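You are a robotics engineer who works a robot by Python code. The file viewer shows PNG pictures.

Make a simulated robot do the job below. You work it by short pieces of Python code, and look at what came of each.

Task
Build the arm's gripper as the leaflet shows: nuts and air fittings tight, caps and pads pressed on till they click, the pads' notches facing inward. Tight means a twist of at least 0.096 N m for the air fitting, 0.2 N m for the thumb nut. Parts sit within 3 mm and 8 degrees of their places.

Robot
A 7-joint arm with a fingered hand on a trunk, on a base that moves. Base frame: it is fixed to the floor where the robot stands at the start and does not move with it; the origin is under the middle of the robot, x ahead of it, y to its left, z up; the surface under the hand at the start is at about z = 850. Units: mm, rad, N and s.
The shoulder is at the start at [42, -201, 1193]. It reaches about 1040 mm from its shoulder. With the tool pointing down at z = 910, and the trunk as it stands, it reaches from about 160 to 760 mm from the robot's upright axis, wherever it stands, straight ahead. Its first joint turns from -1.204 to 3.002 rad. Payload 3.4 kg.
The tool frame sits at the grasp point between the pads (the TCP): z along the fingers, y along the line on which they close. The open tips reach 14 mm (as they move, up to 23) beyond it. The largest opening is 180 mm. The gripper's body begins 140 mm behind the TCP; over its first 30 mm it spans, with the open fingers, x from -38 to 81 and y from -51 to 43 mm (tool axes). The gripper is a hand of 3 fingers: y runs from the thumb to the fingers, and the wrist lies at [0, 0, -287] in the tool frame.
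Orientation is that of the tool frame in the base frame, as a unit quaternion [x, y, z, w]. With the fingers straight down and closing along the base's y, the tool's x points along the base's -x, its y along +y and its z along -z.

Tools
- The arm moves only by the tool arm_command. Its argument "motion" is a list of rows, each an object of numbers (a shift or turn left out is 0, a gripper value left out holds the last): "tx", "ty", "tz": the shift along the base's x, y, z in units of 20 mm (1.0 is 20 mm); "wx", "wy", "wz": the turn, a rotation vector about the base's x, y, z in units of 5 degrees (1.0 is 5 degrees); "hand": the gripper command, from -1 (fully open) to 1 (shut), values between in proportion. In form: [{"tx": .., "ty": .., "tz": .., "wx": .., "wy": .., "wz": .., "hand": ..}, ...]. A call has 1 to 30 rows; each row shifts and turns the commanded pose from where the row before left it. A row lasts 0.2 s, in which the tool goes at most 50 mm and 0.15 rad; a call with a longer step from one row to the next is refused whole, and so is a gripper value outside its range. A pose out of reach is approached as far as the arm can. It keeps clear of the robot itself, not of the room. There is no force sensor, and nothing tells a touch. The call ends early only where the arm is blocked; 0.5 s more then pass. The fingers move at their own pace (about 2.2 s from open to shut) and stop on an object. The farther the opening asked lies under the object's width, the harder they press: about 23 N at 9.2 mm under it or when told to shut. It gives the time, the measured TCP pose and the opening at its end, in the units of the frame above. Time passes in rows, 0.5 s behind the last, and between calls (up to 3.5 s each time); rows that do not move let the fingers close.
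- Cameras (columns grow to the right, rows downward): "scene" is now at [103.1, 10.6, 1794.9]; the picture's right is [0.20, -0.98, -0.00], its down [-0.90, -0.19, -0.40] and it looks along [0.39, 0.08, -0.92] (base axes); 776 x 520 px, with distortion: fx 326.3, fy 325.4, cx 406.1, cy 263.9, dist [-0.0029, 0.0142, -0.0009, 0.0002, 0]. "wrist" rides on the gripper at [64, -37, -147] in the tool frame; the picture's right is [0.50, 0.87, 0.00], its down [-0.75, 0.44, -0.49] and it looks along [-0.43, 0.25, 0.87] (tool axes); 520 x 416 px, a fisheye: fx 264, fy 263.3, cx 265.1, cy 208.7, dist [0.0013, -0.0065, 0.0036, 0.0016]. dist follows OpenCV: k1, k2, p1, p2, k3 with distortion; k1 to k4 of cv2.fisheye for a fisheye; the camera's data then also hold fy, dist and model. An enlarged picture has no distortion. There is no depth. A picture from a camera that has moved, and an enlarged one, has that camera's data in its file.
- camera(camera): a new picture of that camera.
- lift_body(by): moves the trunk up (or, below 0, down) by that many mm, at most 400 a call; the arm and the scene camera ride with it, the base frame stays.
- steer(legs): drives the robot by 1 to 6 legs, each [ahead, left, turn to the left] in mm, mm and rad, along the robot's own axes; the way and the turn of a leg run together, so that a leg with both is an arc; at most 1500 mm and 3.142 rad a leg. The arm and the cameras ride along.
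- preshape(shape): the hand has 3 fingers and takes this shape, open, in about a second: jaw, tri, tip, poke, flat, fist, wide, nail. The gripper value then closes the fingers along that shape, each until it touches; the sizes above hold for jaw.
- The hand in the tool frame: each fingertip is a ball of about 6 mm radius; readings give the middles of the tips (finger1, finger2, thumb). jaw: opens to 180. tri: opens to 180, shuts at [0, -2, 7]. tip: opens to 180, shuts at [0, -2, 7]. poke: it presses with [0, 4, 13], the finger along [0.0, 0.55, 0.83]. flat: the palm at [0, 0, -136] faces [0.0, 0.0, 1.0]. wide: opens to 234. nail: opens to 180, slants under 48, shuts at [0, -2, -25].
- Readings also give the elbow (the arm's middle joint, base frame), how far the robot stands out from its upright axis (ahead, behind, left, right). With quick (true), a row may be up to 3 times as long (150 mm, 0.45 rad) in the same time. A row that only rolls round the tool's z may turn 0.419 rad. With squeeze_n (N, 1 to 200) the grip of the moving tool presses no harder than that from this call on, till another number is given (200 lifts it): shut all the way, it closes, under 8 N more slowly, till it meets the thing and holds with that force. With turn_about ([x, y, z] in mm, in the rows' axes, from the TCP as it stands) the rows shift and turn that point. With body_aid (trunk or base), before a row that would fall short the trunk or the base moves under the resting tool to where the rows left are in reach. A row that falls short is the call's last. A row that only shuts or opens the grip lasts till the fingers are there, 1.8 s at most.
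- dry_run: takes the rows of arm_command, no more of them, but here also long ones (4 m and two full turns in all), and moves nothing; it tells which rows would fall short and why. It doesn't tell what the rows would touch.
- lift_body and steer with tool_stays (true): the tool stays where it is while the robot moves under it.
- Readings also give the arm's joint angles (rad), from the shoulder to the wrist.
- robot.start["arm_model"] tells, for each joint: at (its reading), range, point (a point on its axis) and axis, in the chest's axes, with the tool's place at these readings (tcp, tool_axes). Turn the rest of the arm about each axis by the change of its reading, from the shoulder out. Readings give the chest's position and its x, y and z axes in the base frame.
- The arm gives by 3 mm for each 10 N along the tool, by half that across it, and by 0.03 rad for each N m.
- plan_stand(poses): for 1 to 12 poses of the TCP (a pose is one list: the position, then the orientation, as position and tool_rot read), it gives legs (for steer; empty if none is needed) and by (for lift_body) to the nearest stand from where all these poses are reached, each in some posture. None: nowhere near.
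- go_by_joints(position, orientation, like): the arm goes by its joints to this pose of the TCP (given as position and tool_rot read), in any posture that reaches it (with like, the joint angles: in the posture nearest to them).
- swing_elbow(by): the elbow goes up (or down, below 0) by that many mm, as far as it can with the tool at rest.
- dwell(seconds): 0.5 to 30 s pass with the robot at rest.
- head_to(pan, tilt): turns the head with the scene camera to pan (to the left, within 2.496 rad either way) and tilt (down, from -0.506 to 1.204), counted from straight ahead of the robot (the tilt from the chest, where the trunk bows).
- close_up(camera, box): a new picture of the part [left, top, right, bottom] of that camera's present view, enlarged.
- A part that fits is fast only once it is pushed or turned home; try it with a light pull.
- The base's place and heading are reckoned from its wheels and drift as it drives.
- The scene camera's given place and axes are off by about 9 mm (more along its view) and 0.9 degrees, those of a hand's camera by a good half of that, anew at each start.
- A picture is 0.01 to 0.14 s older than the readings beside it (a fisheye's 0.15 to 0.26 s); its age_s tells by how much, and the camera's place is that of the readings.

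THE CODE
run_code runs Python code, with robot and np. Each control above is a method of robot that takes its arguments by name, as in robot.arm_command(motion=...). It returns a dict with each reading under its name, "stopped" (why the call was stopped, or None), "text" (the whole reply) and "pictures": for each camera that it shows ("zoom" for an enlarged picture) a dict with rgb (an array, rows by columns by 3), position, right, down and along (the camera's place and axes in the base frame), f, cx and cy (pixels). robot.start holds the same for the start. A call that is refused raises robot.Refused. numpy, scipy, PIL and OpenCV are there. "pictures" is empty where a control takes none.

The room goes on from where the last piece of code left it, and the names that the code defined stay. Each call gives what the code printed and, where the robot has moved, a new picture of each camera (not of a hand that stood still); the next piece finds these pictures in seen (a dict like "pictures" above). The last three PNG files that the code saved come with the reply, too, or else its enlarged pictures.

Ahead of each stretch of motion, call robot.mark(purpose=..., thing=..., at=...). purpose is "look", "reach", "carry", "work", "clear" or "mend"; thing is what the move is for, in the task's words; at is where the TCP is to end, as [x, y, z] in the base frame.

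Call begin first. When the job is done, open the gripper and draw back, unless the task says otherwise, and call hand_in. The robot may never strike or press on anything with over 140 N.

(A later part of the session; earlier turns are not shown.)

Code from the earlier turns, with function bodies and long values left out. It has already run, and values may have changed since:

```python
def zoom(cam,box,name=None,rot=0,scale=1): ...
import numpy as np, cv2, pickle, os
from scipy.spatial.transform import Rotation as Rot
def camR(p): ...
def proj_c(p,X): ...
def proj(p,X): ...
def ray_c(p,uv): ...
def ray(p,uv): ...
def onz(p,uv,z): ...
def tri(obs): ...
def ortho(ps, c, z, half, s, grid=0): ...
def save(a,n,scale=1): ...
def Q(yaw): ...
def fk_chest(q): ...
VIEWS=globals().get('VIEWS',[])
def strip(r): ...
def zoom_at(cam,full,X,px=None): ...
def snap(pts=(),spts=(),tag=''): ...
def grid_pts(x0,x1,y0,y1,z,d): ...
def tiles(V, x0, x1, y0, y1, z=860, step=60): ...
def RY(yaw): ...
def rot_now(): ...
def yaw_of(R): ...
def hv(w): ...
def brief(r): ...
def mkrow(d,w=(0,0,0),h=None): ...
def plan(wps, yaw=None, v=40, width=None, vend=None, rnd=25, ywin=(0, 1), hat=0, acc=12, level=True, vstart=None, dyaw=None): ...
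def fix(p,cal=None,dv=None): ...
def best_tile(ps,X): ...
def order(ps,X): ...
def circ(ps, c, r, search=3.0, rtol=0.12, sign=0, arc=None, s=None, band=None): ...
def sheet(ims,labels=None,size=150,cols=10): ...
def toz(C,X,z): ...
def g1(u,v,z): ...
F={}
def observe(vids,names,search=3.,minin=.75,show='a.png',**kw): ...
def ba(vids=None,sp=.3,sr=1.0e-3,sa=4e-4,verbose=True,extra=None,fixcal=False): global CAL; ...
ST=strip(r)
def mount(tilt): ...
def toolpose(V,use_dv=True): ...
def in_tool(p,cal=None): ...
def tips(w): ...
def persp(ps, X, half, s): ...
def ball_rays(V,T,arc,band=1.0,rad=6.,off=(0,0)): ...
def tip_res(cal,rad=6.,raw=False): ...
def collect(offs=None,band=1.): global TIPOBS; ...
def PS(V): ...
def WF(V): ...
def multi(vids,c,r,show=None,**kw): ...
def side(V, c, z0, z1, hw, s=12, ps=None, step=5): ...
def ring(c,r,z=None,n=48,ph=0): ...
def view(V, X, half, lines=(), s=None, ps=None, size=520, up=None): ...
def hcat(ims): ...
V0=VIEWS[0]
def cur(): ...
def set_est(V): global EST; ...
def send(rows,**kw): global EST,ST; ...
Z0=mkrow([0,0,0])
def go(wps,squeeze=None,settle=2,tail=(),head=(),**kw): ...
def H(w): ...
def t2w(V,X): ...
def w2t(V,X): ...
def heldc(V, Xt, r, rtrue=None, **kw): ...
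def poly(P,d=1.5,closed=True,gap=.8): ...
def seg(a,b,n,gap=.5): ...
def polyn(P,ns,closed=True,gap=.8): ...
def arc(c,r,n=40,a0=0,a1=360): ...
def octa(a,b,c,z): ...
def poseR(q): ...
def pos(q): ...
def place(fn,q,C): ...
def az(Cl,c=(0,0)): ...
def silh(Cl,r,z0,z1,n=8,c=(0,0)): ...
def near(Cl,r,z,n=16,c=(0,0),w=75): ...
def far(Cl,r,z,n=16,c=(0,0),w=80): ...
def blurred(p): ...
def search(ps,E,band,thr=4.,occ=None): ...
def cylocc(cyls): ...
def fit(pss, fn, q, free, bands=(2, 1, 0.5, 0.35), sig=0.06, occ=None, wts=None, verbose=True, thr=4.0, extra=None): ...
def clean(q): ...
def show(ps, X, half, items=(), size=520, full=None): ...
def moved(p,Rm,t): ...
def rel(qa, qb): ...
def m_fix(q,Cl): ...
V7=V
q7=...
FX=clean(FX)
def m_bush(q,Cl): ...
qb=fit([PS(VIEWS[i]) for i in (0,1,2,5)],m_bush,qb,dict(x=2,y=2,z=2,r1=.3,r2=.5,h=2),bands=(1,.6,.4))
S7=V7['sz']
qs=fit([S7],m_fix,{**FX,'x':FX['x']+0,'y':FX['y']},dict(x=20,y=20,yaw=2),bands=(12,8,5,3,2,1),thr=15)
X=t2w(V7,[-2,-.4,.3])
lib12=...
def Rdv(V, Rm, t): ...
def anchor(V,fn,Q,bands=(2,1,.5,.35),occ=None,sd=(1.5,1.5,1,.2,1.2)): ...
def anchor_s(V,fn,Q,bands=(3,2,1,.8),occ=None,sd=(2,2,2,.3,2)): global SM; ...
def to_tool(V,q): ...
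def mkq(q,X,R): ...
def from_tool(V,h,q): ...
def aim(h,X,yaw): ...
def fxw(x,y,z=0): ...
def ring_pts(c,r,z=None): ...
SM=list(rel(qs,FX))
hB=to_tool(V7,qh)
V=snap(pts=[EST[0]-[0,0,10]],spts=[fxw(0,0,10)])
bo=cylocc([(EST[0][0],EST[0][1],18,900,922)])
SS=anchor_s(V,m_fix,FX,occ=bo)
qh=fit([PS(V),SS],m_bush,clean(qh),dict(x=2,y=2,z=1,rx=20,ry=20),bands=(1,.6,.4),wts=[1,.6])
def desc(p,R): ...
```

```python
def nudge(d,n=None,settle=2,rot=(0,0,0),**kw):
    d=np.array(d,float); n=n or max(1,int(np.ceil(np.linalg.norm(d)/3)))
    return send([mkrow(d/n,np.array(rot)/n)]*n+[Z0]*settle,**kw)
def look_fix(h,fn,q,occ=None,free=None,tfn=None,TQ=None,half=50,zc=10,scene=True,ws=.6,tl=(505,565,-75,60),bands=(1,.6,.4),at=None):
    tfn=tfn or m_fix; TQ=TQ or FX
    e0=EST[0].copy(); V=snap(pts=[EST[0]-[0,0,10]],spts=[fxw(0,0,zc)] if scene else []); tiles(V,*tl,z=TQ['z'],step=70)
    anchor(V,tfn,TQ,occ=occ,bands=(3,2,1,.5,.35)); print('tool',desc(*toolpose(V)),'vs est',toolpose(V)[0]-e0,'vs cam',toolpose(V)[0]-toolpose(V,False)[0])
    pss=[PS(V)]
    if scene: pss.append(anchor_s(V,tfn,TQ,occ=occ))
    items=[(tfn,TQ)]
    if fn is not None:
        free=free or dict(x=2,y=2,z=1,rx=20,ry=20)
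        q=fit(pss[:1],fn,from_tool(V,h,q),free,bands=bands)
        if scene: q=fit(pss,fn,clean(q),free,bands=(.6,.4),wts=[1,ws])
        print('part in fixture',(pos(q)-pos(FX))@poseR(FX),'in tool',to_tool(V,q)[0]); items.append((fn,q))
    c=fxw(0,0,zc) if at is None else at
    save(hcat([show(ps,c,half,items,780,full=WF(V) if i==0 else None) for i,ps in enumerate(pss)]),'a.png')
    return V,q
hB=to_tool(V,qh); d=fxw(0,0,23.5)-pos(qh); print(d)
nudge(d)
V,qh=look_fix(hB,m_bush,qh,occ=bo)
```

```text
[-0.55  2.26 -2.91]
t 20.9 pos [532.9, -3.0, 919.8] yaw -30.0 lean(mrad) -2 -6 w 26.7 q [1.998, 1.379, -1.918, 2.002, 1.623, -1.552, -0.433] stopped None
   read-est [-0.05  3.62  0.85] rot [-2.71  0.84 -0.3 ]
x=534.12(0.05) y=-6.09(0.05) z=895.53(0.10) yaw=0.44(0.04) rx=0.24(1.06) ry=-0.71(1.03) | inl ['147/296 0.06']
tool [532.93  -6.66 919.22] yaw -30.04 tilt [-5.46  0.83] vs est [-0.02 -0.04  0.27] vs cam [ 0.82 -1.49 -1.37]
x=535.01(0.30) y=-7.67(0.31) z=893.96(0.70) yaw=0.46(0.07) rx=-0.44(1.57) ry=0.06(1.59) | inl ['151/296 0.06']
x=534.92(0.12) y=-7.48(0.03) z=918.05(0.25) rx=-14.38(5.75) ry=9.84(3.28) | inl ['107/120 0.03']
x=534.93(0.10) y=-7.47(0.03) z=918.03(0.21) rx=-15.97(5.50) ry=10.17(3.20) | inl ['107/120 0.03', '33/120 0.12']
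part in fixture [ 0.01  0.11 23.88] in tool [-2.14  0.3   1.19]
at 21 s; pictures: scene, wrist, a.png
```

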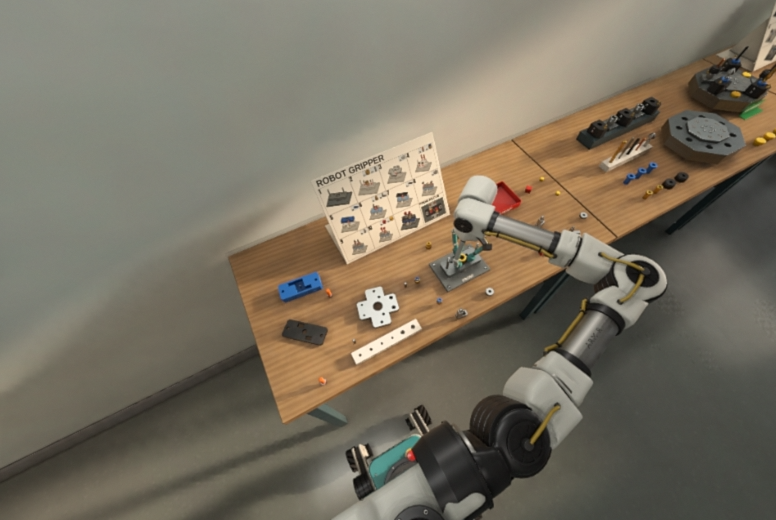

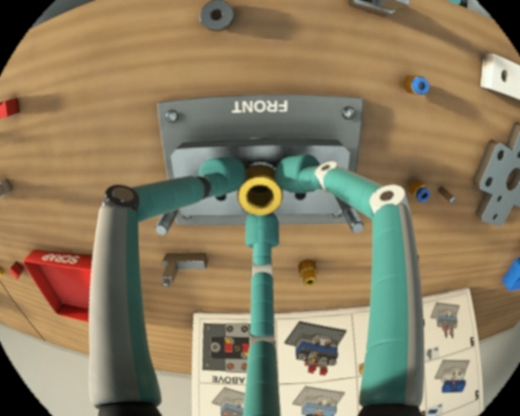

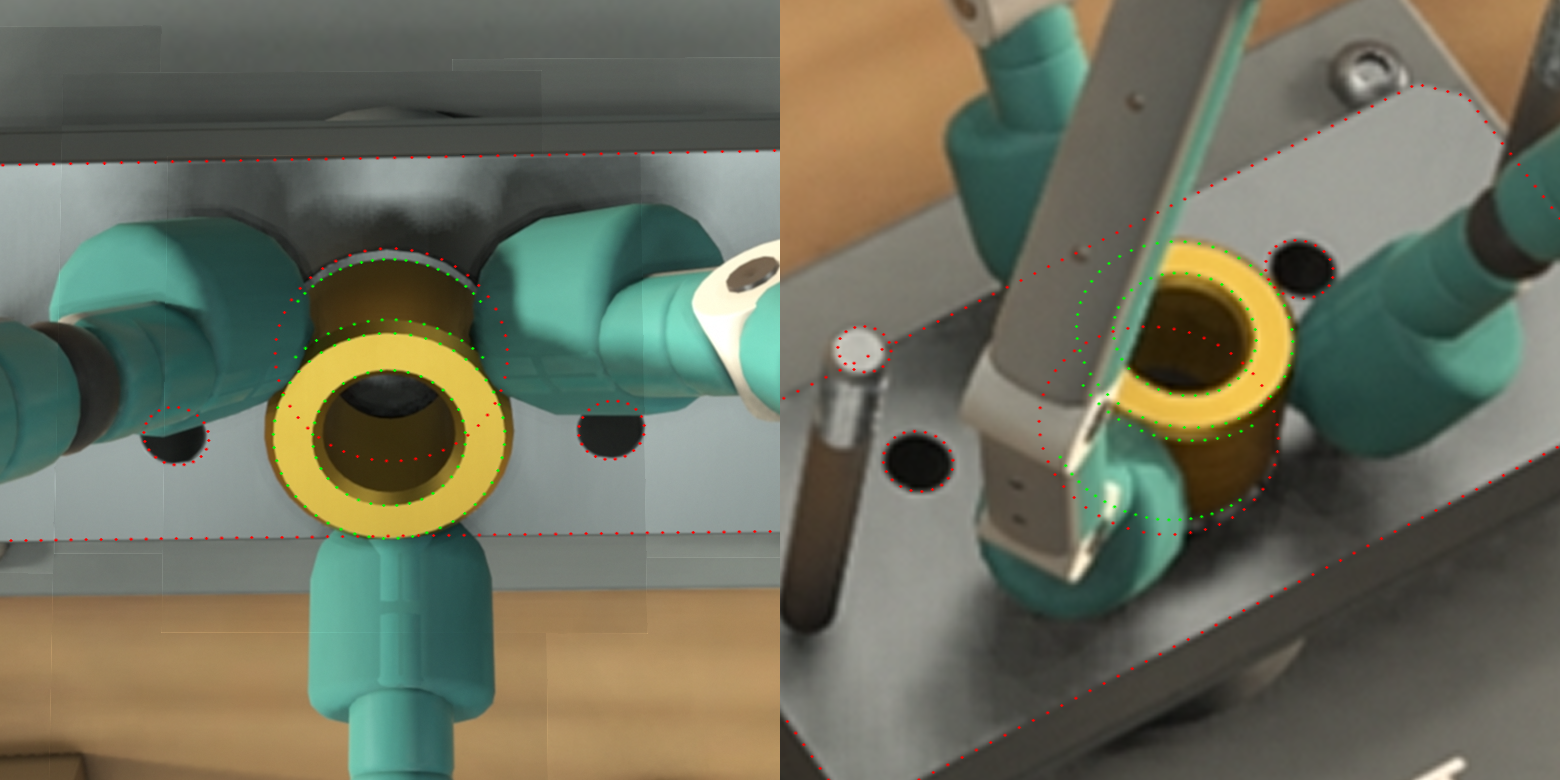

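```python
hB=to_tool(V,qh)
nudge([.1,.05,-9.5],n=4,settle=1)
robot.mark(purpose="clear",thing="bushing",at=[533,-7,985])
send([H(38)])
r=go([EST[0]+[0,0,75]],yaw=-30,v=30,acc=10,width=34,hat=.5)
V=snap(pts=[fxw(0,0,5)],spts=[fxw(0,0,10),(553,183,860)]); tiles(V,505,565,-75,60,z=894,step=70); tiles(V,440,570,100,200,z=865,step=70)
anchor(V,m_fix,FX,bands=(3,2,1,.5,.35)); SS=anchor_s(V,m_fix,FX); print('tool',desc(*toolpose(V)),'vs cam',toolpose(V)[0]-toolpose(V,False)[0])
def m_bush_top(q,Cl): return np.vstack([arc((0,0,0),13.82,48),arc((0,0,0),9.12,36)])
qt=fit([PS(V),SS],m_bush_top,dict(x=FX['x'],y=FX['y'],z=FX['z']+10),dict(x=2,y=2,z=5),bands=(3,2,1,.5)); print(pos(qt)-pos(FX))
save(hcat([show(ps,fxw(0,0,5),50,[(m_fix,FX),(m_bush_top,qt)],780) for ps in (PS(V),SS)]),'a.png')
```

```text
t 22.1 pos [532.3, -3.3, 909.3] yaw -30.0 lean(mrad) 1 -4 w 27.0 q [1.981, 1.381, -1.923, 2.005, 1.609, -1.531, -0.431] stopped None
   read-est [-0.73  3.31 -0.42] rot [ 1.08 -1.73  0.32]
t 23.4 pos [532.1, -3.3, 909.6] yaw -30.0 lean(mrad) -1 -4 w 38.7 q [1.981, 1.381, -1.923, 2.005, 1.609, -1.531, -0.431] stopped None
   read-est [-0.93  3.31 -0.12] rot [1.6  0.2  0.32]
t 25.0 pos [532.7, -3.4, 983.6] yaw -30.0 lean(mrad) 3 3 w 33.3 q [2.105, 1.367, -1.868, 1.977, 1.712, -1.676, -0.44] stopped None
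   read-est [-0.33  3.21 -1.12] rot [ 3.35 -2.97 -0.31]
x=534.18(0.04) y=-6.99(0.03) z=894.88(0.13) yaw=0.38(0.04) rx=0.04(1.17) ry=-0.07(1.19) | inl ['119/296 0.05']
x=534.81(0.32) y=-7.57(0.33) z=894.45(0.75) yaw=0.46(0.07) rx=0.24(1.64) ry=-0.43(1.60) | inl ['170/296 0.06']
tool [532.72  -5.97 984.5 ] yaw -29.99 tilt [ 4.3  -2.92] vs cam [ 0.75 -0.59 -0.72]
x=534.90(0.07) y=-7.24(0.04) z=902.59(0.16) | inl ['83/84 0.10', '32/84 0.11']
[-0.02  0.34  8.44]
at 25 s; pictures: scene, wrist, a.png
```

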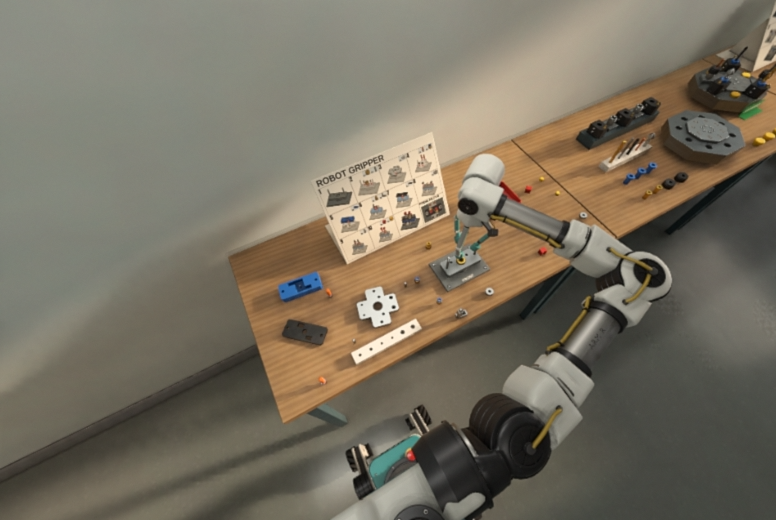

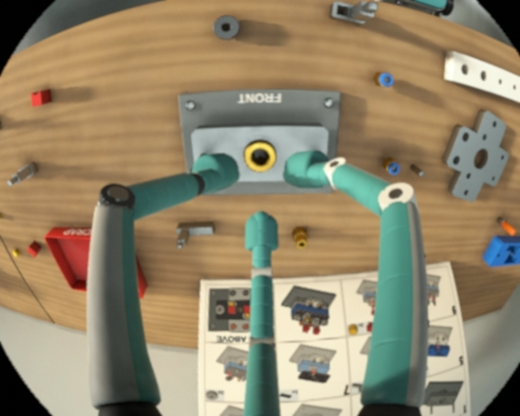

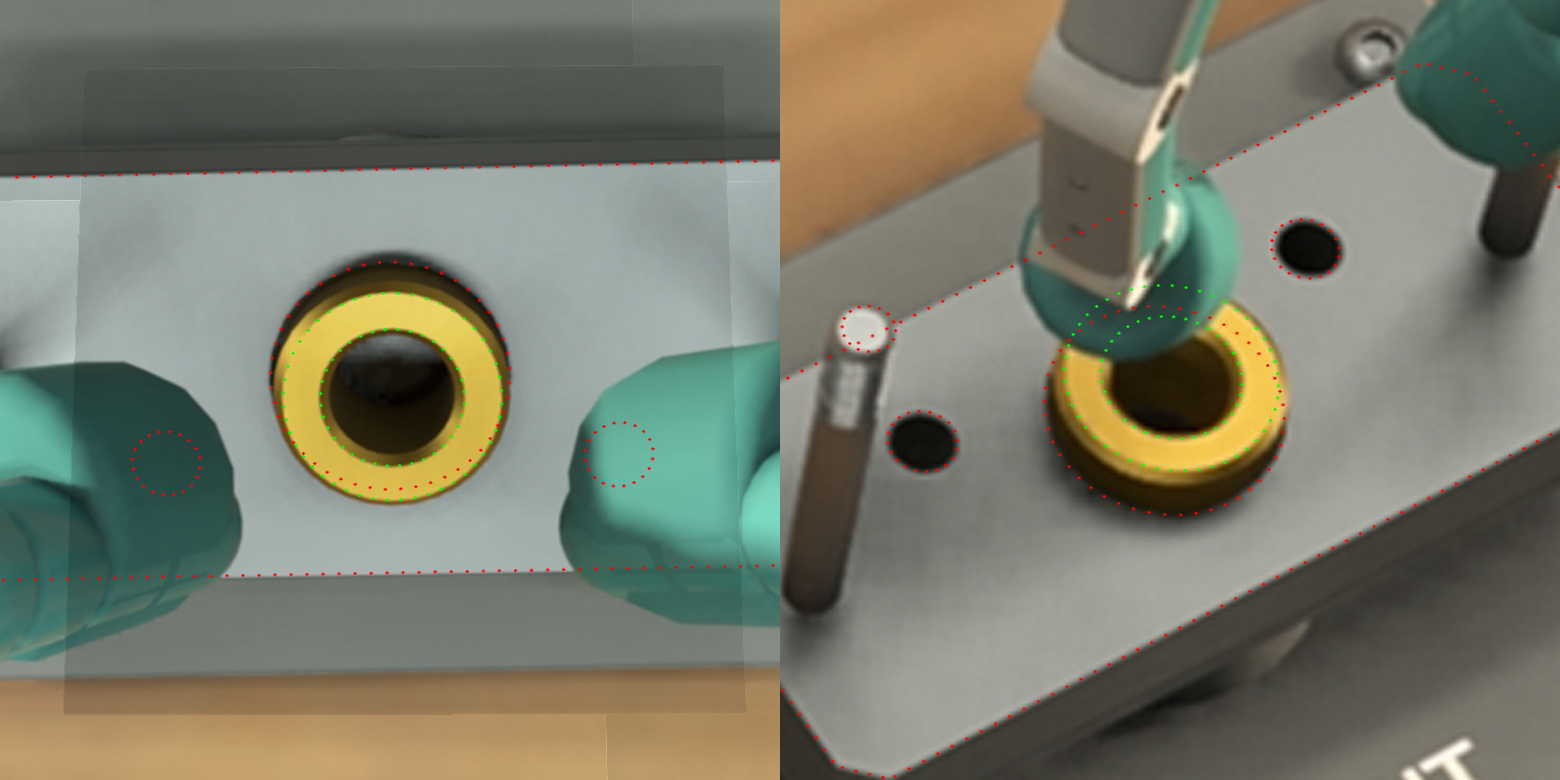

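```python
V10=V
anchor(V0,m_fix,FX,sd=(1.5,1.5,1,.2,1.2)); set_est(V10)
def m_dow(q,Cl): return np.vstack([arc((0,0,0),q['r1'],20),silh(Cl,4,-q['h']+2.5,-2.5,14),near(Cl,4,-q['h']+1.2,8,w=60),far(Cl,4,-1.5,6,w=90)[[0,5]]])
save(hcat([ortho([WF(v)]+PS(v),(505,160),876,(80,65),4,20) for v in (V0,V7,V10)]),'b.png')
def locate(vs,uvs):
    X,res=tri([(WF(v),proj(WF(v),np.array(p,float))) for v,p in zip(vs,uvs)]); print(X,res); return X
qd=fit([PS(VIEWS[i]) for i in (0,1,5)],m_dow,dict(x=467.3,y=408.8,z=876.5,r1=2.6,h=25),dict(x=2,y=2,z=2,r1=.5,h=2),bands=(1,.6,.4))
save(hcat([show(PS(VIEWS[i]),pos(qd)-[0,0,12],18,[(m_dow,qd)],500) for i in (0,1,5)]),'a.png')
```

```text
x=535.14(0.04) y=-7.57(0.06) z=892.30(0.22) yaw=0.45(0.04) rx=0.15(0.99) ry=-0.05(0.98) | inl ['212/296 0.09']
x=467.36(0.03) y=408.94(0.05) z=876.89(0.12) r1=2.80(0.05) h=25.74(0.21) | inl ['41/58 0.10', '26/58 0.11', '45/58 0.09']
at 25 s; pictures: b.png, a.png
```

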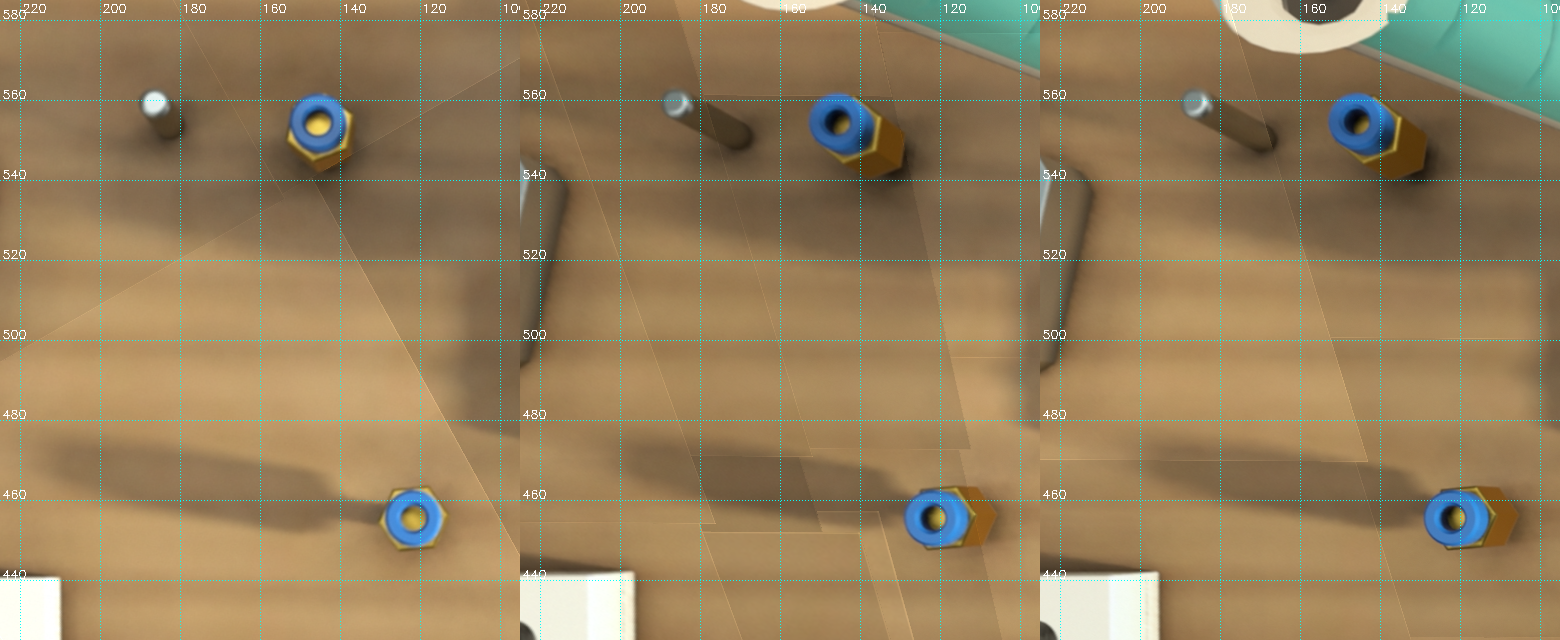

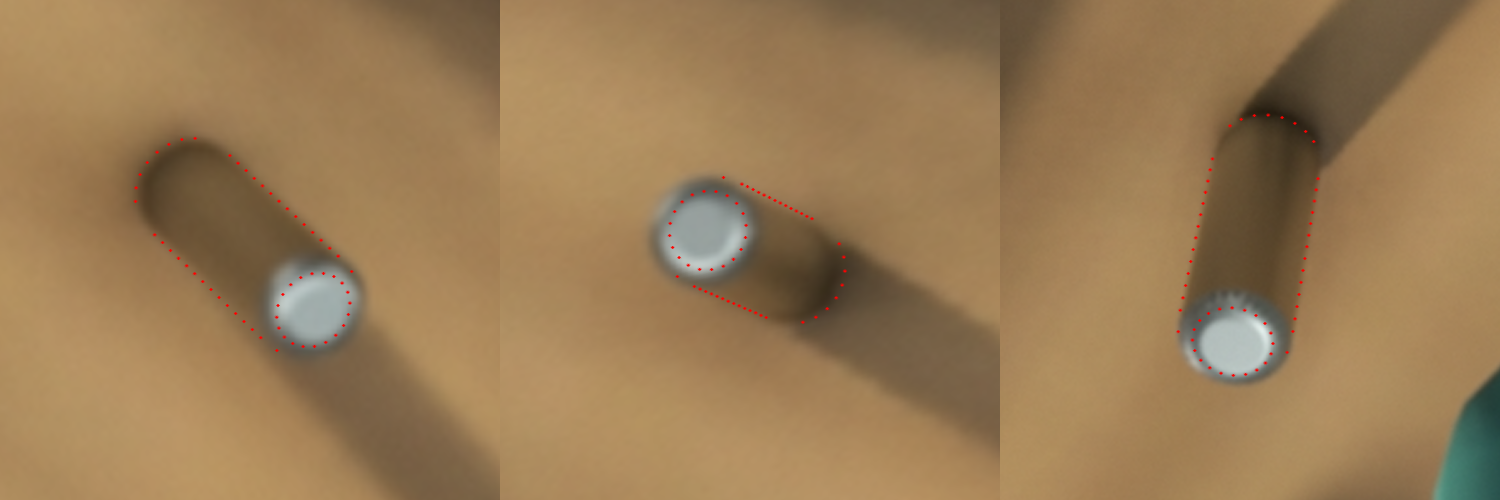

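```python
lib13=r'''
def walls(P,Cl,dz,n=10):
    # the lower edges of those side walls of a prism that face the camera (P counter-clockwise)
    out=[]
    for i in range(len(P)):
        a,b=np.array(P[i],float),np.array(P[(i+1)%len(P)],float); t=b-a; nr=np.array([t[1],-t[0],0])/np.linalg.norm(t)
        E=seg(a+[0,0,dz],b+[0,0,dz],n,1.)
        if nr@(Cl-a)/np.linalg.norm(Cl-a)<.12 or np.linalg.norm(t)<12: E[:,:3]+=[0,0,-3e3]; E[:,0]+=3e4
        out.append(E)
    return np.vstack(out)
def plate_out(q):
    a,b,c,w,f,k=q['a'],q['b'],q['ch'],q['w'],q['f'],q['k']
    return [(k,w-c,0),(k-c,w,0),(a,w,0),(a,b-c,0),(a-c,b,0),(-a+c,b,0),(-a,b-c,0),(-a,w,0),(-f+c,w,0),(-f,w-c,0),(-f,-w+c,0),(-f+c,-w,0),(-a,-w,0),(-a,-b+c,0),(-a+c,-b,0),(a-c,-b,0),(a,-b+c,0),(a,-w,0),(k-c,-w,0),(k,-w+c,0)]
def m_plate(q,Cl):
    return np.vstack([polyn(plate_out(q),[3,14,14,3,22,3,14,14,3,22,3,14,14,3,22,3,14,14,3,22]),arc((0,0,0),15.5,48)]+[arc(c,r,20) for s in (1,-1) for c,r in (((0,54*s,0),4.5),((q['dx'],30*s,0),4.5),((q['ox'],q['oy']*s,0),6.4),((q['fx'],q['fy']*s,0),q['fr']))])
def m_plate_w(q,Cl): return np.vstack([m_plate(q,Cl),walls(plate_out(q),Cl,-q['h'])])
def m_bar(q,Cl): return np.vstack([arc((0,87.5-35*i,0),r,24) for i,r in enumerate((4.5,4.5,3.5,3.5,6.5,6.5))])
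def cover_slot(q,s): return [(s*x,s*y,0) for x,y in ((q['s1'],q['s3']),(q['s1'],q['s4']),(q['s0'],q['s4']),(q['s0'],q['s3']))]
def m_cover(q,Cl): return np.vstack([polyn(octa(q['a'],q['b'],q['ch'],0),[3,22,3,50,3,22,3,50]),arc((0,0,0),q['rc'],24),arc((0,54,0),4.5,20),arc((0,-54,0),4.5,20)]+[polyn(cover_slot(q,s),[8,6]) for s in (1,-1)])
def m_cover_w(q,Cl): return np.vstack([m_cover(q,Cl),walls(octa(q['a'],q['b'],q['ch'],0),Cl,-q['h'],20)])
def pocket(q):
    x1,x0,y0,y1,y2=q['px1'],q['px0'],q['py0'],q['py1'],q['py2']
    h=[(x1,-y0,0),(x1,y1,0),(x0,y1,0),(x0,y2,0)]; return h+[(-x,-y,0) for x,y,z in h]
def m_hous(q,Cl): return np.vstack([polyn(octa(q['a'],q['b'],q['ch'],0),[3,22,3,50,3,22,3,50]),arc((0,54,0),4.45,20),arc((0,-54,0),4.45,20),polyn(pocket(q),[20,6,10,14])])
def m_hous_w(q,Cl): return np.vstack([m_hous(q,Cl),walls(octa(q['a'],q['b'],q['ch'],0),Cl,-q['h'],20)])
WORLD=globals().get('WORLD',{})
def world_fn(names,C0):
    def fn(q,Cl):
        E=np.vstack([place(WORLD[n][0],WORLD[n][1],C0) for n in names]); E[:,:3]-=C0; return E
    return fn
def anchor_w(V,names,bands=(3,2,1,.5,.35),occ=None,sp=.9,sr=1.5,est=True):
    ps=PS(V); C=ps[0]['position']; Q=dict(x=C[0],y=C[1],z=C[2],yaw=0,rx=0,ry=0)
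    q=fit([ps],world_fn(names,C),Q,dict(x=sp,y=sp,z=sp,yaw=sr*.0573,rx=sr,ry=sr),bands=bands,occ=occ,sig=.08); Rdv(V,*rel(q,Q))
    if est: set_est(V)
    return q
'''
open('lib13.py','w').write(lib13); exec(lib13)
e=ba(sp=.6,sr=1.5e-3,extra=tip_res,verbose=1); anchor(V7,m_fix,FX) if False else None
def two(a,b): d=F[a][:2]-F[b][:2]; m=(F[a][:3]+F[b][:3])/2; return dict(x=m[0],y=m[1],z=m[2],yaw=np.degrees(np.arctan2(-d[0],d[1])))
vs=[PS(VIEWS[i]) for i in (0,1,2,5,7)]
QP=fit(vs,m_plate_w,{**two('ps2','ps1'),**dict(a=27.7,b=65,ch=5,w=28,f=62,k=61,dx=11.2,ox=47,oy=17,fx=-47,fy=18,fr=3.45,h=13)} if False else {**two('ps1','ps2'),**dict(a=27.7,b=65,ch=5,w=28,f=62,k=61,dx=11.2,ox=47,oy=17,fx=-47,fy=18,fr=3.45,h=13)},
   dict(x=1,y=1,z=1,yaw=1,a=2,b=2,ch=2,w=3,f=3,k=3,dx=1,ox=2,oy=2,fx=2,fy=2,fr=.3,h=3),bands=(3,2,1,.5))
QBAR=fit(vs,m_bar,two('b1','b6'),dict(x=1,y=1,z=1,yaw=1),bands=(1,.5))
vs=[PS(VIEWS[i]) for i in (1,2,5,6)]
QC=fit(vs,m_cover_w,{**two('c1','c2'),**dict(a=27.7,b=65,ch=5,rc=7.7,s0=11,s1=22,s3=9,s4=27,h=7)},dict(x=1,y=1,z=1,yaw=1,a=2,b=2,ch=2,rc=1,s0=3,s1=3,s3=3,s4=3,h=3),bands=(3,2,1,.5))
QH=fit(vs,m_hous_w,{**two('h1','h2'),**dict(a=27.7,b=65,ch=5,px1=22,px0=10,py0=15,py1=33,py2=14,h=25)},dict(x=1,y=1,z=1,yaw=1,a=2,b=2,ch=2,px1=3,px0=3,py0=3,py1=3,py2=3,h=3),bands=(3,2,1,.5))
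save(hcat([show(PS(VIEWS[i]),pos(QP),85,[(m_plate_w,QP)],780) for i in (1,7)]),'a.png')
save(hcat([show(PS(VIEWS[2]),pos(q_),75,[(f_,q_)],780) for f_,q_ in ((m_cover_w,QC),(m_hous_w,QH))]),'b.png')
save(hcat([show(PS(VIEWS[1]),pos(q_),75,[(f_,q_)],780) for f_,q_ in ((m_cover_w,QC),(m_hous_w,QH))]),'c.png')
```

```text
CAL [ 2.06 -0.38 -5.57] [-4.7   1.47  7.74] sd [0.21 0.21 0.17] [0.97 1.18 1.15] rms mrad 0.12
 view 7 n 9 [-0.12  0.17 -0.3 ] [-0.17  0.59  0.04] rms mm 0.06
 stands [0] [1.58 9.14 0.  ]
 z {'b': (np.float64(866.42), np.float64(0.57)), 'c': (np.float64(858.21), np.float64(0.63)), 'h': (np.float64(876.29), np.float64(0.84)), 'p': (np.float64(864.45), np.float64(0.56))}
x=535.09(0.01) y=297.98(0.01) z=864.43(0.02) yaw=-102.91(0.01) a=27.94(0.02) b=64.96(0.02) ch=4.92(0.05) w=28.94(0.02) f=61.98(0.03) k=62.00(0.04) dx=11.03(0.04) ox=47.11(0.04) oy=17.04(0.03) fx=-47.07(0.04) fy=18.01(0.03) fr=3.44(0.02) h=14.73(0.07) | inl ['421/632 0.07', '421/632 0.08', '265/632 0.07', '355/632 0.08', '381/632 0.11']
x=422.12(0.02) y=322.73(0.02) z=866.52(0.03) yaw=0.41(0.02) | inl ['89/144 0.09', '102/144 0.12', '133/144 0.10', '115/144 0.10', '68/144 0.10']
x=569.42(0.03) y=528.28(0.02) z=857.82(0.05) yaw=-41.30(0.02) a=27.92(0.01) b=65.21(0.03) ch=5.08(0.09) rc=7.70(0.05) s0=10.25(0.05) s1=21.89(0.06) s3=9.00(0.06) s4=28.21(0.05) h=7.80(0.13) | inl ['211/436 0.08', '236/436 0.08', '182/436 0.06', '160/436 0.08']
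x=715.49(0.03) y=487.61(0.02) z=876.37(0.03) yaw=-5.55(0.02) a=28.00(0.02) b=65.17(0.02) ch=5.04(0.09) px1=22.43(0.03) px0=9.71(0.04) py0=14.42(0.04) py1=34.35(0.05) py2=14.41(0.05) h=25.40(0.08) | inl ['305/456 0.06', '231/456 0.06', '166/456 0.09', '169/456 0.07']
at 25 s; pictures: a.png, b.png, c.png
```

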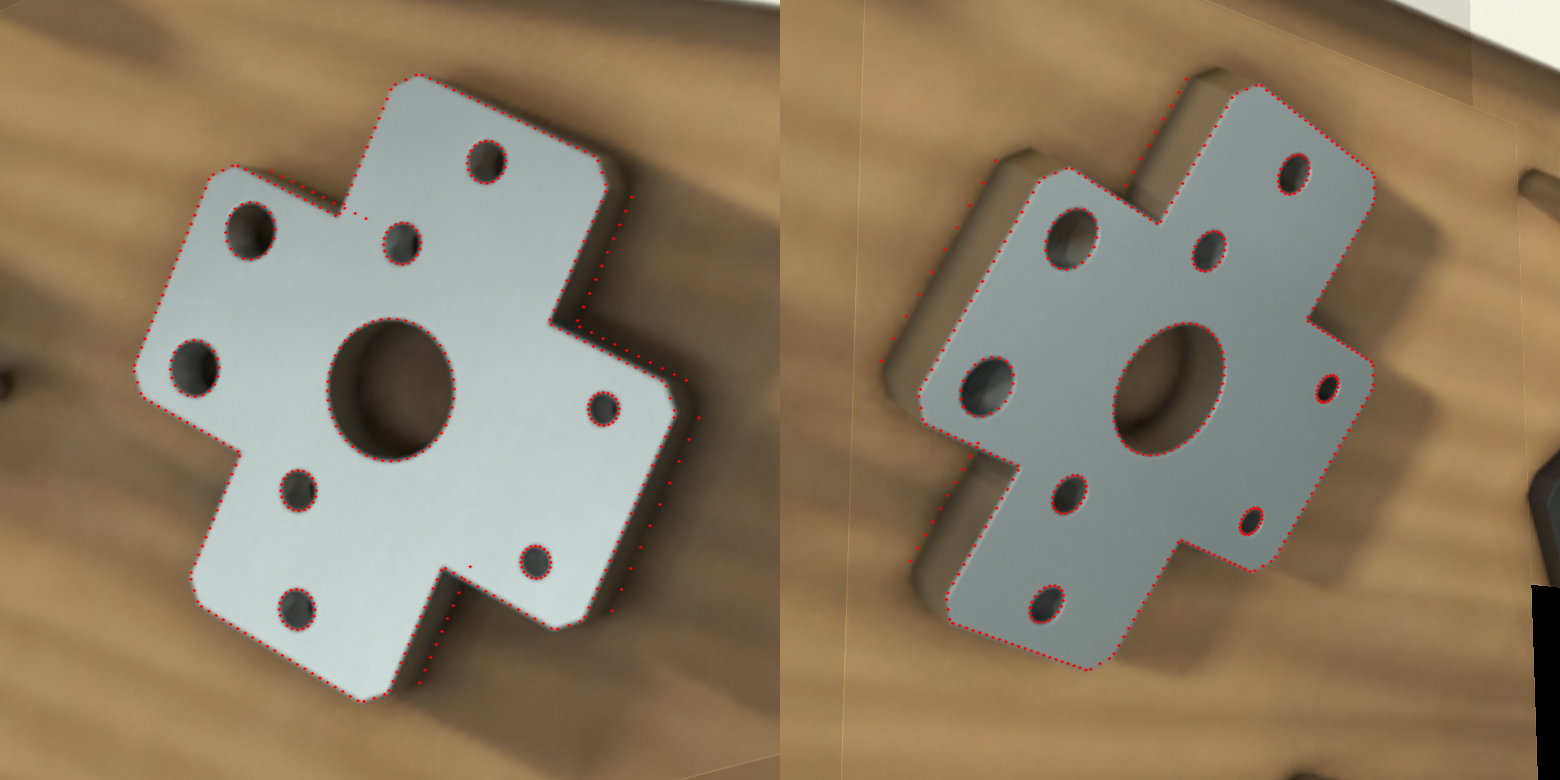

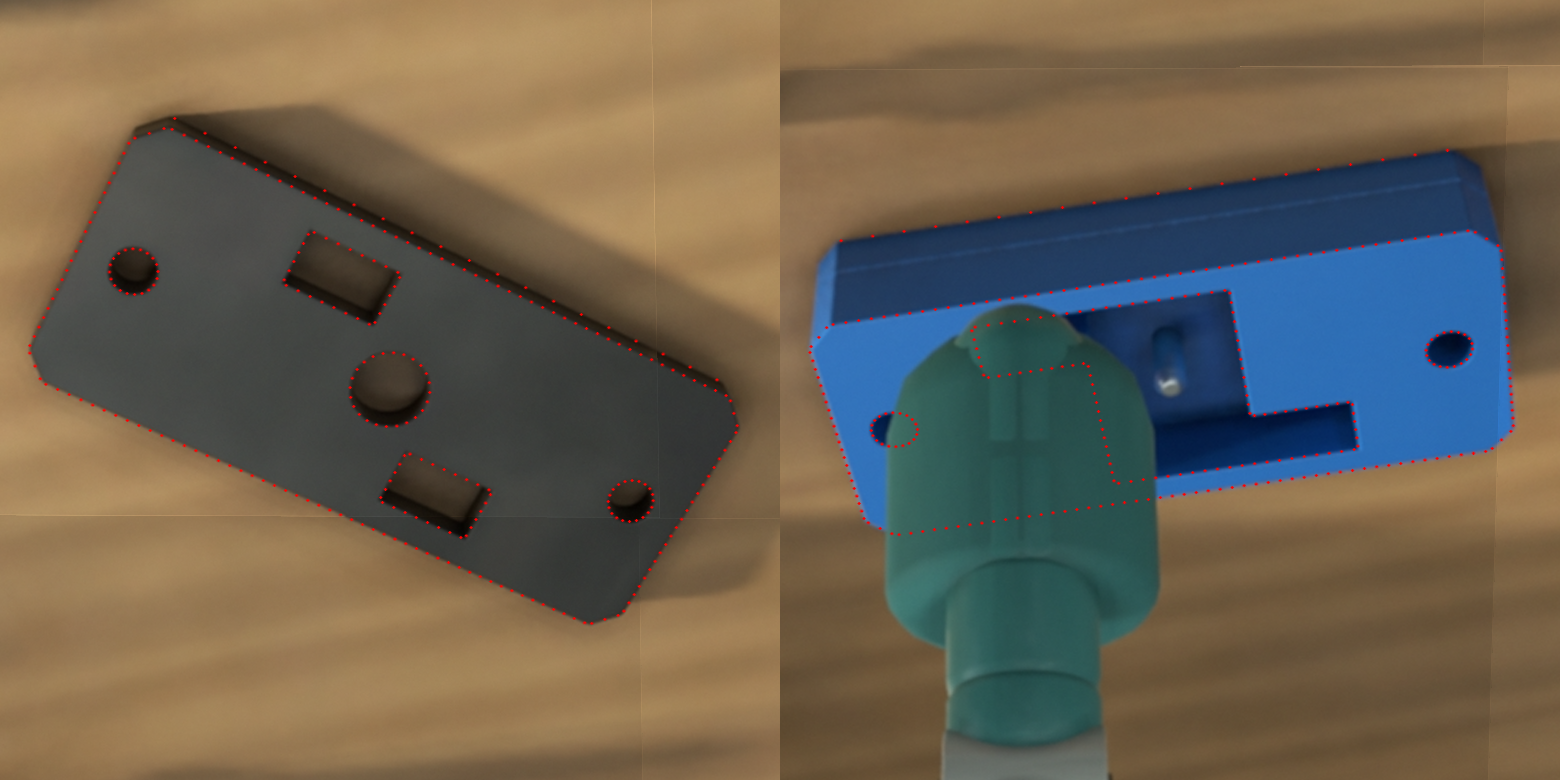

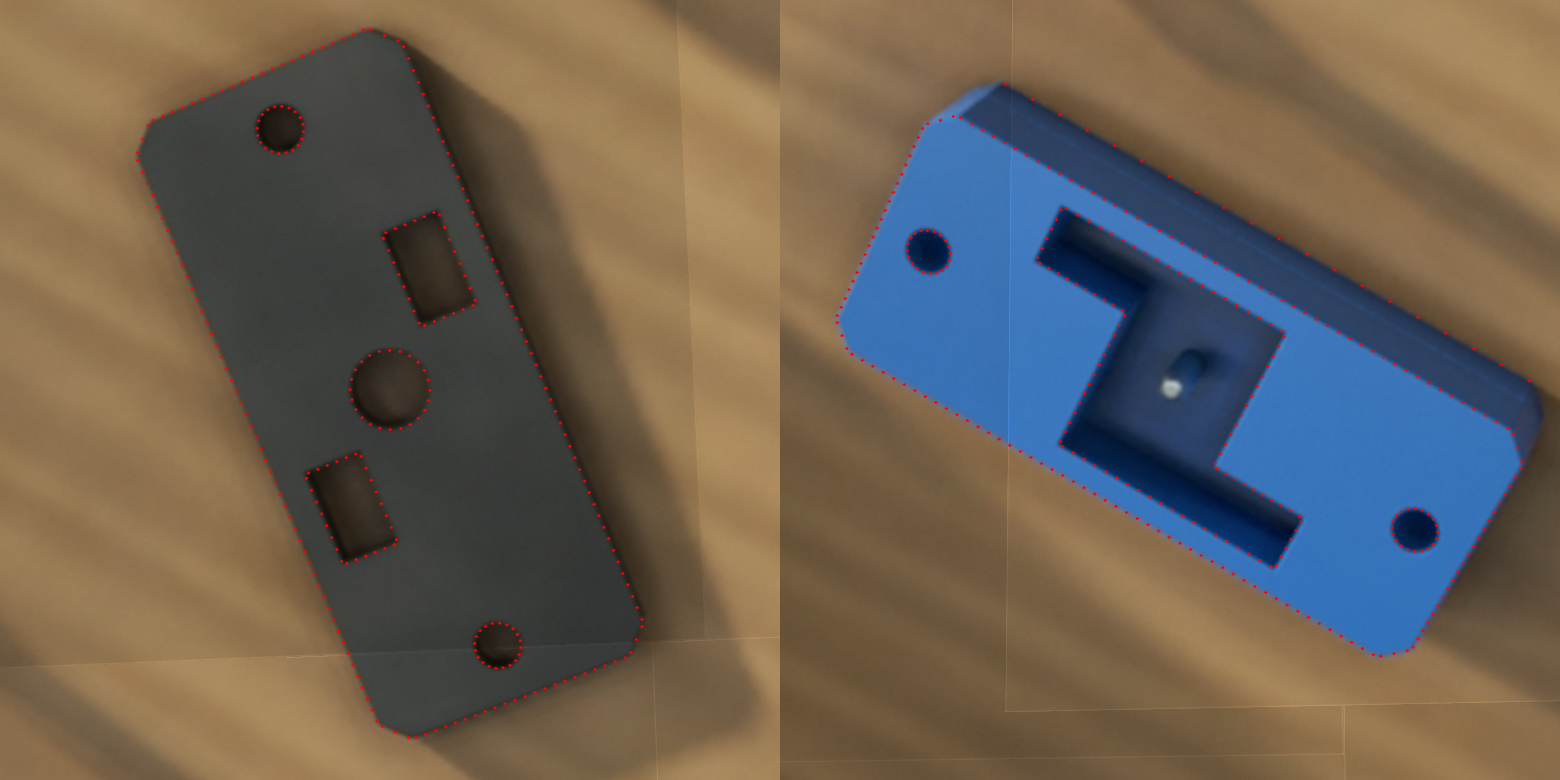

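```python
ZT=850.5
QP=clean(QP);QC=clean(QC);QH=clean(QH);QBAR=clean(QBAR)
QP.update(a=27.95,b=64.95,ch=5,w=28.95,f=61.95,k=61.95,dx=11,ox=47,oy=17,fx=-47,fy=18,h=14)
for vi in (0,8,9):
    fit([PS(VIEWS[vi])],m_fix,{**FX,'dx':11,'rc':15.5},dict(x=2,y=2,z=3,yaw=1,a=1,b=1,ch=1,hs=2,rs=.3),bands=(1,.5,.35),occ=bo if vi else None)
WORLD.update(fix=(m_fix,FX),plate=(m_plate,QP),bar=(m_bar,QBAR),cover=(m_cover,QC),hous=(m_hous,QH))
qdB=fit([PS(V0),PS(V7),PS(V10)],m_dow,dict(x=559,y=186.3,z=876.5,r1=2.75,h=26),dict(x=2,y=2,z=1),bands=(1.5,1,.6,.4)); qdB=clean(qdB)
robot.mark(purpose="reach",thing="dowel pin",at=[qdB['x'],qdB['y'],879])
r=go([(552,130,985),(qdB['x'],qdB['y'],950),(qdB['x'],qdB['y'],902)],yaw=-60,ywin=(0,.7),width=22,rnd=40)
V=snap(pts=[pos(qdB),(554,146,870)]); tiles(V,505,565,-40,60,z=894,step=70); tiles(V,470,600,232,360,z=864,step=70)
anchor_w(V,['fix','plate']); print(desc(*toolpose(V)))
q=fit([PS(V)],m_dow,qdB,dict(x=2,y=2,z=.3),bands=(1.5,1,.6,.4))
q2=fit([PS(V),PS(V7),PS(V10)],m_dow,qdB,dict(x=2,y=2,z=1),bands=(1.5,1,.6,.4))
save(show(PS(V),pos(q),35,[(m_dow,q)],700,full=WF(V)),'a.png')
```

```text
x=535.16(0.17) y=-7.47(0.21) z=892.90(0.86) yaw=0.37(0.03) a=27.79(0.05) b=65.10(0.12) ch=4.85(0.10) hs=63.01(0.40) rs=3.21(0.09) | inl ['235/296 0.06']
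x=534.55(0.10) y=-7.88(0.03) z=895.01(0.23) yaw=0.45(0.03) a=27.58(0.04) b=64.60(0.10) ch=4.80(0.12) hs=62.04(0.16) rs=2.99(0.05) | inl ['174/296 0.04']
x=534.52(0.10) y=-7.81(0.04) z=895.06(0.21) yaw=0.46(0.03) a=27.59(0.04) b=64.60(0.09) ch=4.78(0.11) hs=62.02(0.14) rs=2.96(0.05) | inl ['177/296 0.04']
x=559.29(0.06) y=186.00(0.08) z=875.80(0.20) | inl ['39/58 0.08', '40/58 0.09', '42/58 0.07']
t 27.5 pos [559.6, 189.3, 902.1] yaw -59.8 lean(mrad) -3 -1 w 21.9 q [1.923, 1.035, -1.916, 2.119, 1.639, -1.414, 0.529] stopped None
   read-est [0.31 3.3  0.1 ] rot [-0.73  2.73  2.71]
x=494.82(0.20) y=228.56(0.10) z=1053.64(0.08) yaw=-0.06(0.01) rx=-0.47(0.30) ry=-0.35(1.02) | inl ['412/728 0.09']
[560.   187.68 903.42] yaw -59.77 tilt [2.76 1.84]
x=558.85(0.13) y=185.92(0.09) z=875.80(0.30) | inl ['37/58 0.09']
x=559.19(0.04) y=185.71(0.04) z=876.09(0.13) | inl ['35/58 0.09', '45/58 0.09', '42/58 0.08']
at 28 s; pictures: scene, wrist, a.png
```

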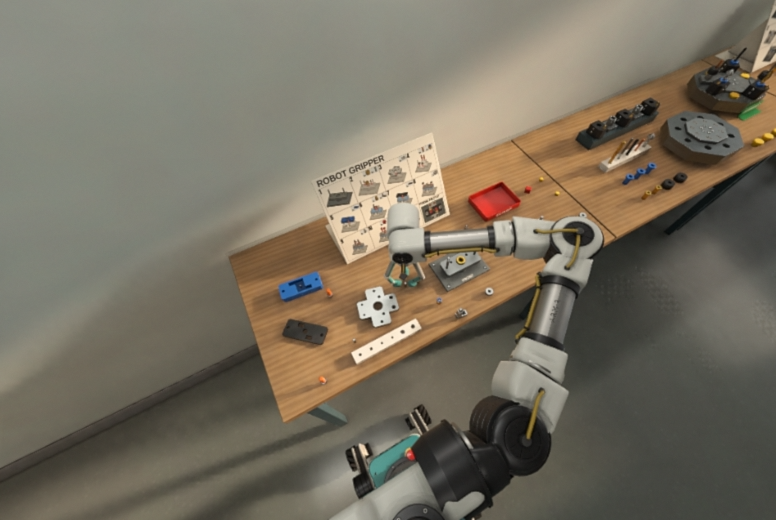

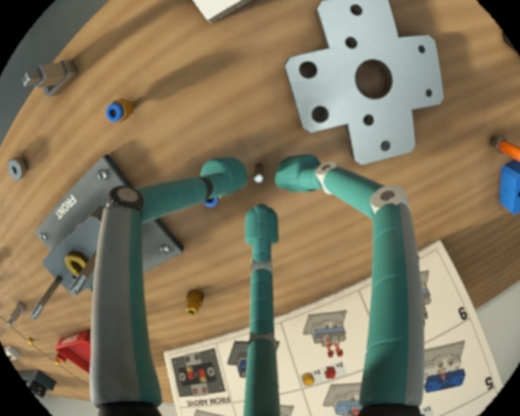

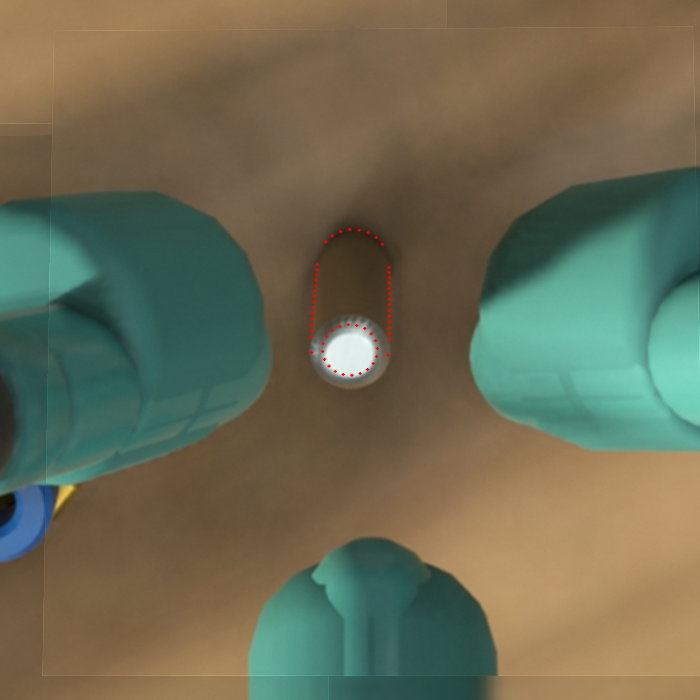

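```python
V11=V
FX.update(a=27.6,b=64.6,ch=4.8,hs=62.0,rs=3.0,rc=15.5,dx=11.0)
anchor_w(V11,['plate']); anchor_w(V7,['plate','bar'],est=False); anchor_w(V0,['plate','bar'],est=False)
for v in (V7,V11,V0): fit([PS(v)],m_fix,FX,dict(x=2,y=2,z=3,yaw=1),bands=(2,1,.5,.35))
FX=clean(fit([PS(V7),PS(V11),PS(V0)],m_fix,FX,dict(x=2,y=2,z=3,yaw=1),bands=(2,1,.5,.35))); WORLD['fix']=(m_fix,FX)
q=fit([PS(V11)],m_dow,{**qdB,'z':876.4},dict(x=2,y=2,z=.3),bands=(1.5,1,.6,.4)); qdB=clean(q)
r=go([(q['x'],q['y'],893),(q['x'],q['y'],878.4)],yaw=-60,v=10,acc=6)
V=snap(pts=[pos(qdB)]); tiles(V,470,600,232,360,z=864,step=70); anchor_w(V,['plate']); print(desc(*toolpose(V)))
q=fit([PS(V)],m_dow,qdB,dict(x=2,y=2,z=.3),bands=(1.5,1,.6,.4)); print('in tool',to_tool(V,q)[0])
save(show(PS(V),pos(q),30,[(m_dow,q)],700,full=WF(V)),'a.png')
```

```text
x=495.01(0.25) y=227.00(0.22) z=1055.26(0.15) yaw=0.05(0.04) rx=0.17(1.07) ry=0.04(1.17) | inl ['327/432 0.09']
x=456.85(0.28) y=-3.74(0.17) z=1153.16(0.25) yaw=0.00(0.03) rx=0.98(0.61) ry=-0.77(0.58) | inl ['497/576 0.09']
x=441.48(0.47) y=106.04(0.43) z=1369.61(0.27) yaw=0.03(0.02) rx=0.39(0.88) ry=0.55(0.86) | inl ['492/576 0.07']
x=534.54(0.03) y=-6.88(0.03) z=896.20(0.12) yaw=0.47(0.04) | inl ['167/296 0.06']
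x=533.96(0.04) y=-6.51(0.28) z=895.15(0.15) yaw=0.08(0.05) | inl ['126/296 0.10']
x=534.35(0.04) y=-6.49(0.05) z=896.28(0.18) yaw=0.33(0.03) | inl ['249/296 0.08']
x=534.63(0.02) y=-6.64(0.03) z=895.09(0.05) yaw=0.31(0.03) | inl ['101/296 0.11', '76/296 0.11', '211/296 0.09']
x=558.76(0.13) y=185.88(0.10) z=876.38(0.30) | inl ['38/58 0.08']
t 29.1 pos [558.6, 186.3, 875.6] yaw -59.8 lean(mrad) -3 2 w 21.9 q [1.874, 1.038, -1.934, 2.117, 1.587, -1.375, 0.532] stopped None
   read-est [-0.16  0.42 -2.8 ] rot [2.   3.46 2.71]
x=495.88(0.21) y=225.13(0.18) z=1028.00(0.15) yaw=0.03(0.04) rx=0.16(1.02) ry=0.24(1.10) | inl ['344/432 0.09']
[557.97 185.89 876.24] yaw -59.92 tilt [2.35 2.47]
x=558.70(0.15) y=186.02(0.10) z=876.39(0.29) | inl ['41/58 0.08']
in tool [-0.26  0.7  -0.15]
at 29 s; pictures: scene, wrist, a.png
```

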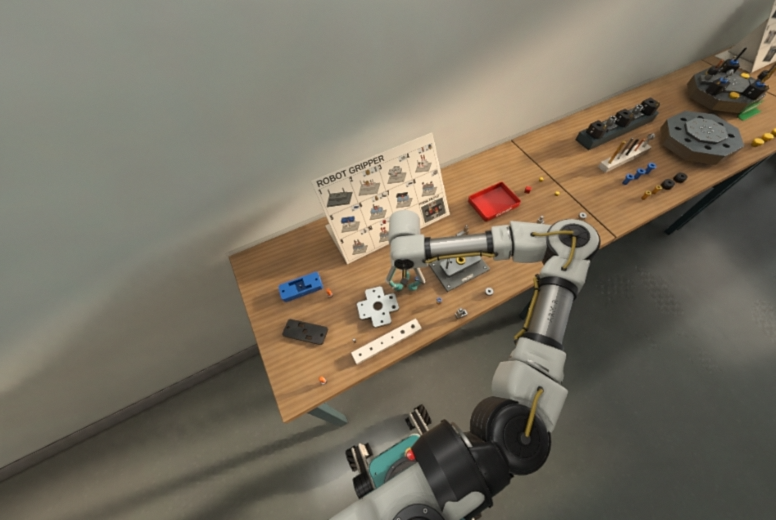

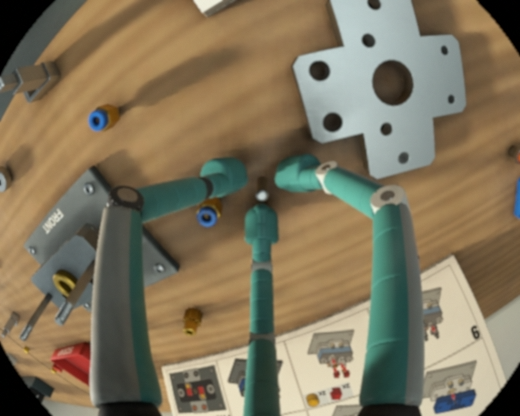

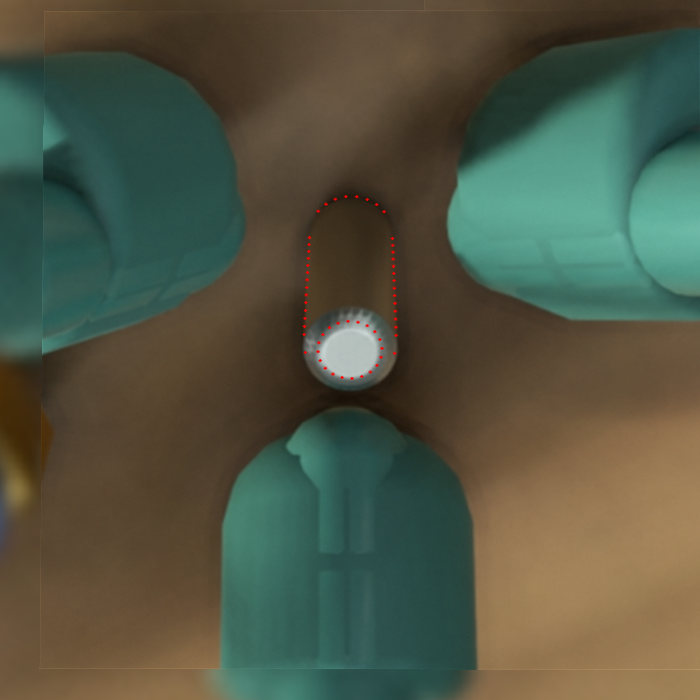

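```python
nudge([q['x']-EST[0][0],q['y']-EST[0][1],2.0],settle=1)
send([H(3)],squeeze_n=200); print(ST['fingertips'])
V=snap(pts=[pos(qdB)])
def held(V,h,fn,q,free=None,bands=(1.5,1,.6,.4),half=22,name='b.png'):
    q=fit([PS(V)],fn,from_tool(V,h,q),free or dict(x=2,y=2,z=.3,rx=60,ry=60),bands=bands); h=to_tool(V,q); print('in tool',h[0],'axis',h[1][:,2]*1e3)
    save(show(PS(V),toolpose(V)[0]-[0,0,8],half,[(fn,q)],600,full=WF(V)),name); return h,q
hD=(np.array([0,0,2.]),RY(0).as_matrix().T)
hD,qd=held(V,hD,m_dow,qdB)
```

```text
t 29.6 pos [558.7, 187.8, 877.1] yaw -59.8 lean(mrad) -3 2 w 21.9 q [1.876, 1.037, -1.93, 2.115, 1.59, -1.377, 0.532] stopped None
   read-est [-0.    1.78 -1.14] rot [-0.35  0.99  1.25]
t 31.3 pos [558.7, 187.8, 877.2] yaw -59.8 lean(mrad) -3 2 w 3.4 q [1.876, 1.037, -1.93, 2.115, 1.59, -1.377, 0.532] stopped None
   read-est [-0.    1.78 -1.04] rot [-0.35  0.99  1.25]
[[-9.2, 5.7, 1.5], [-6.0, -6.0, 3.9], [-0.2, -2.0, 4.3]]
x=561.03(1.16) y=187.05(1.16) z=875.47(0.30) rx=-7.05(49.11) ry=-0.53(49.25) | inl ['2/58 0.00']
in tool [-0.44 -0.09  2.  ] axis [   9.35    1.86 -999.95]
at 31 s; pictures: scene, wrist, b.png
```

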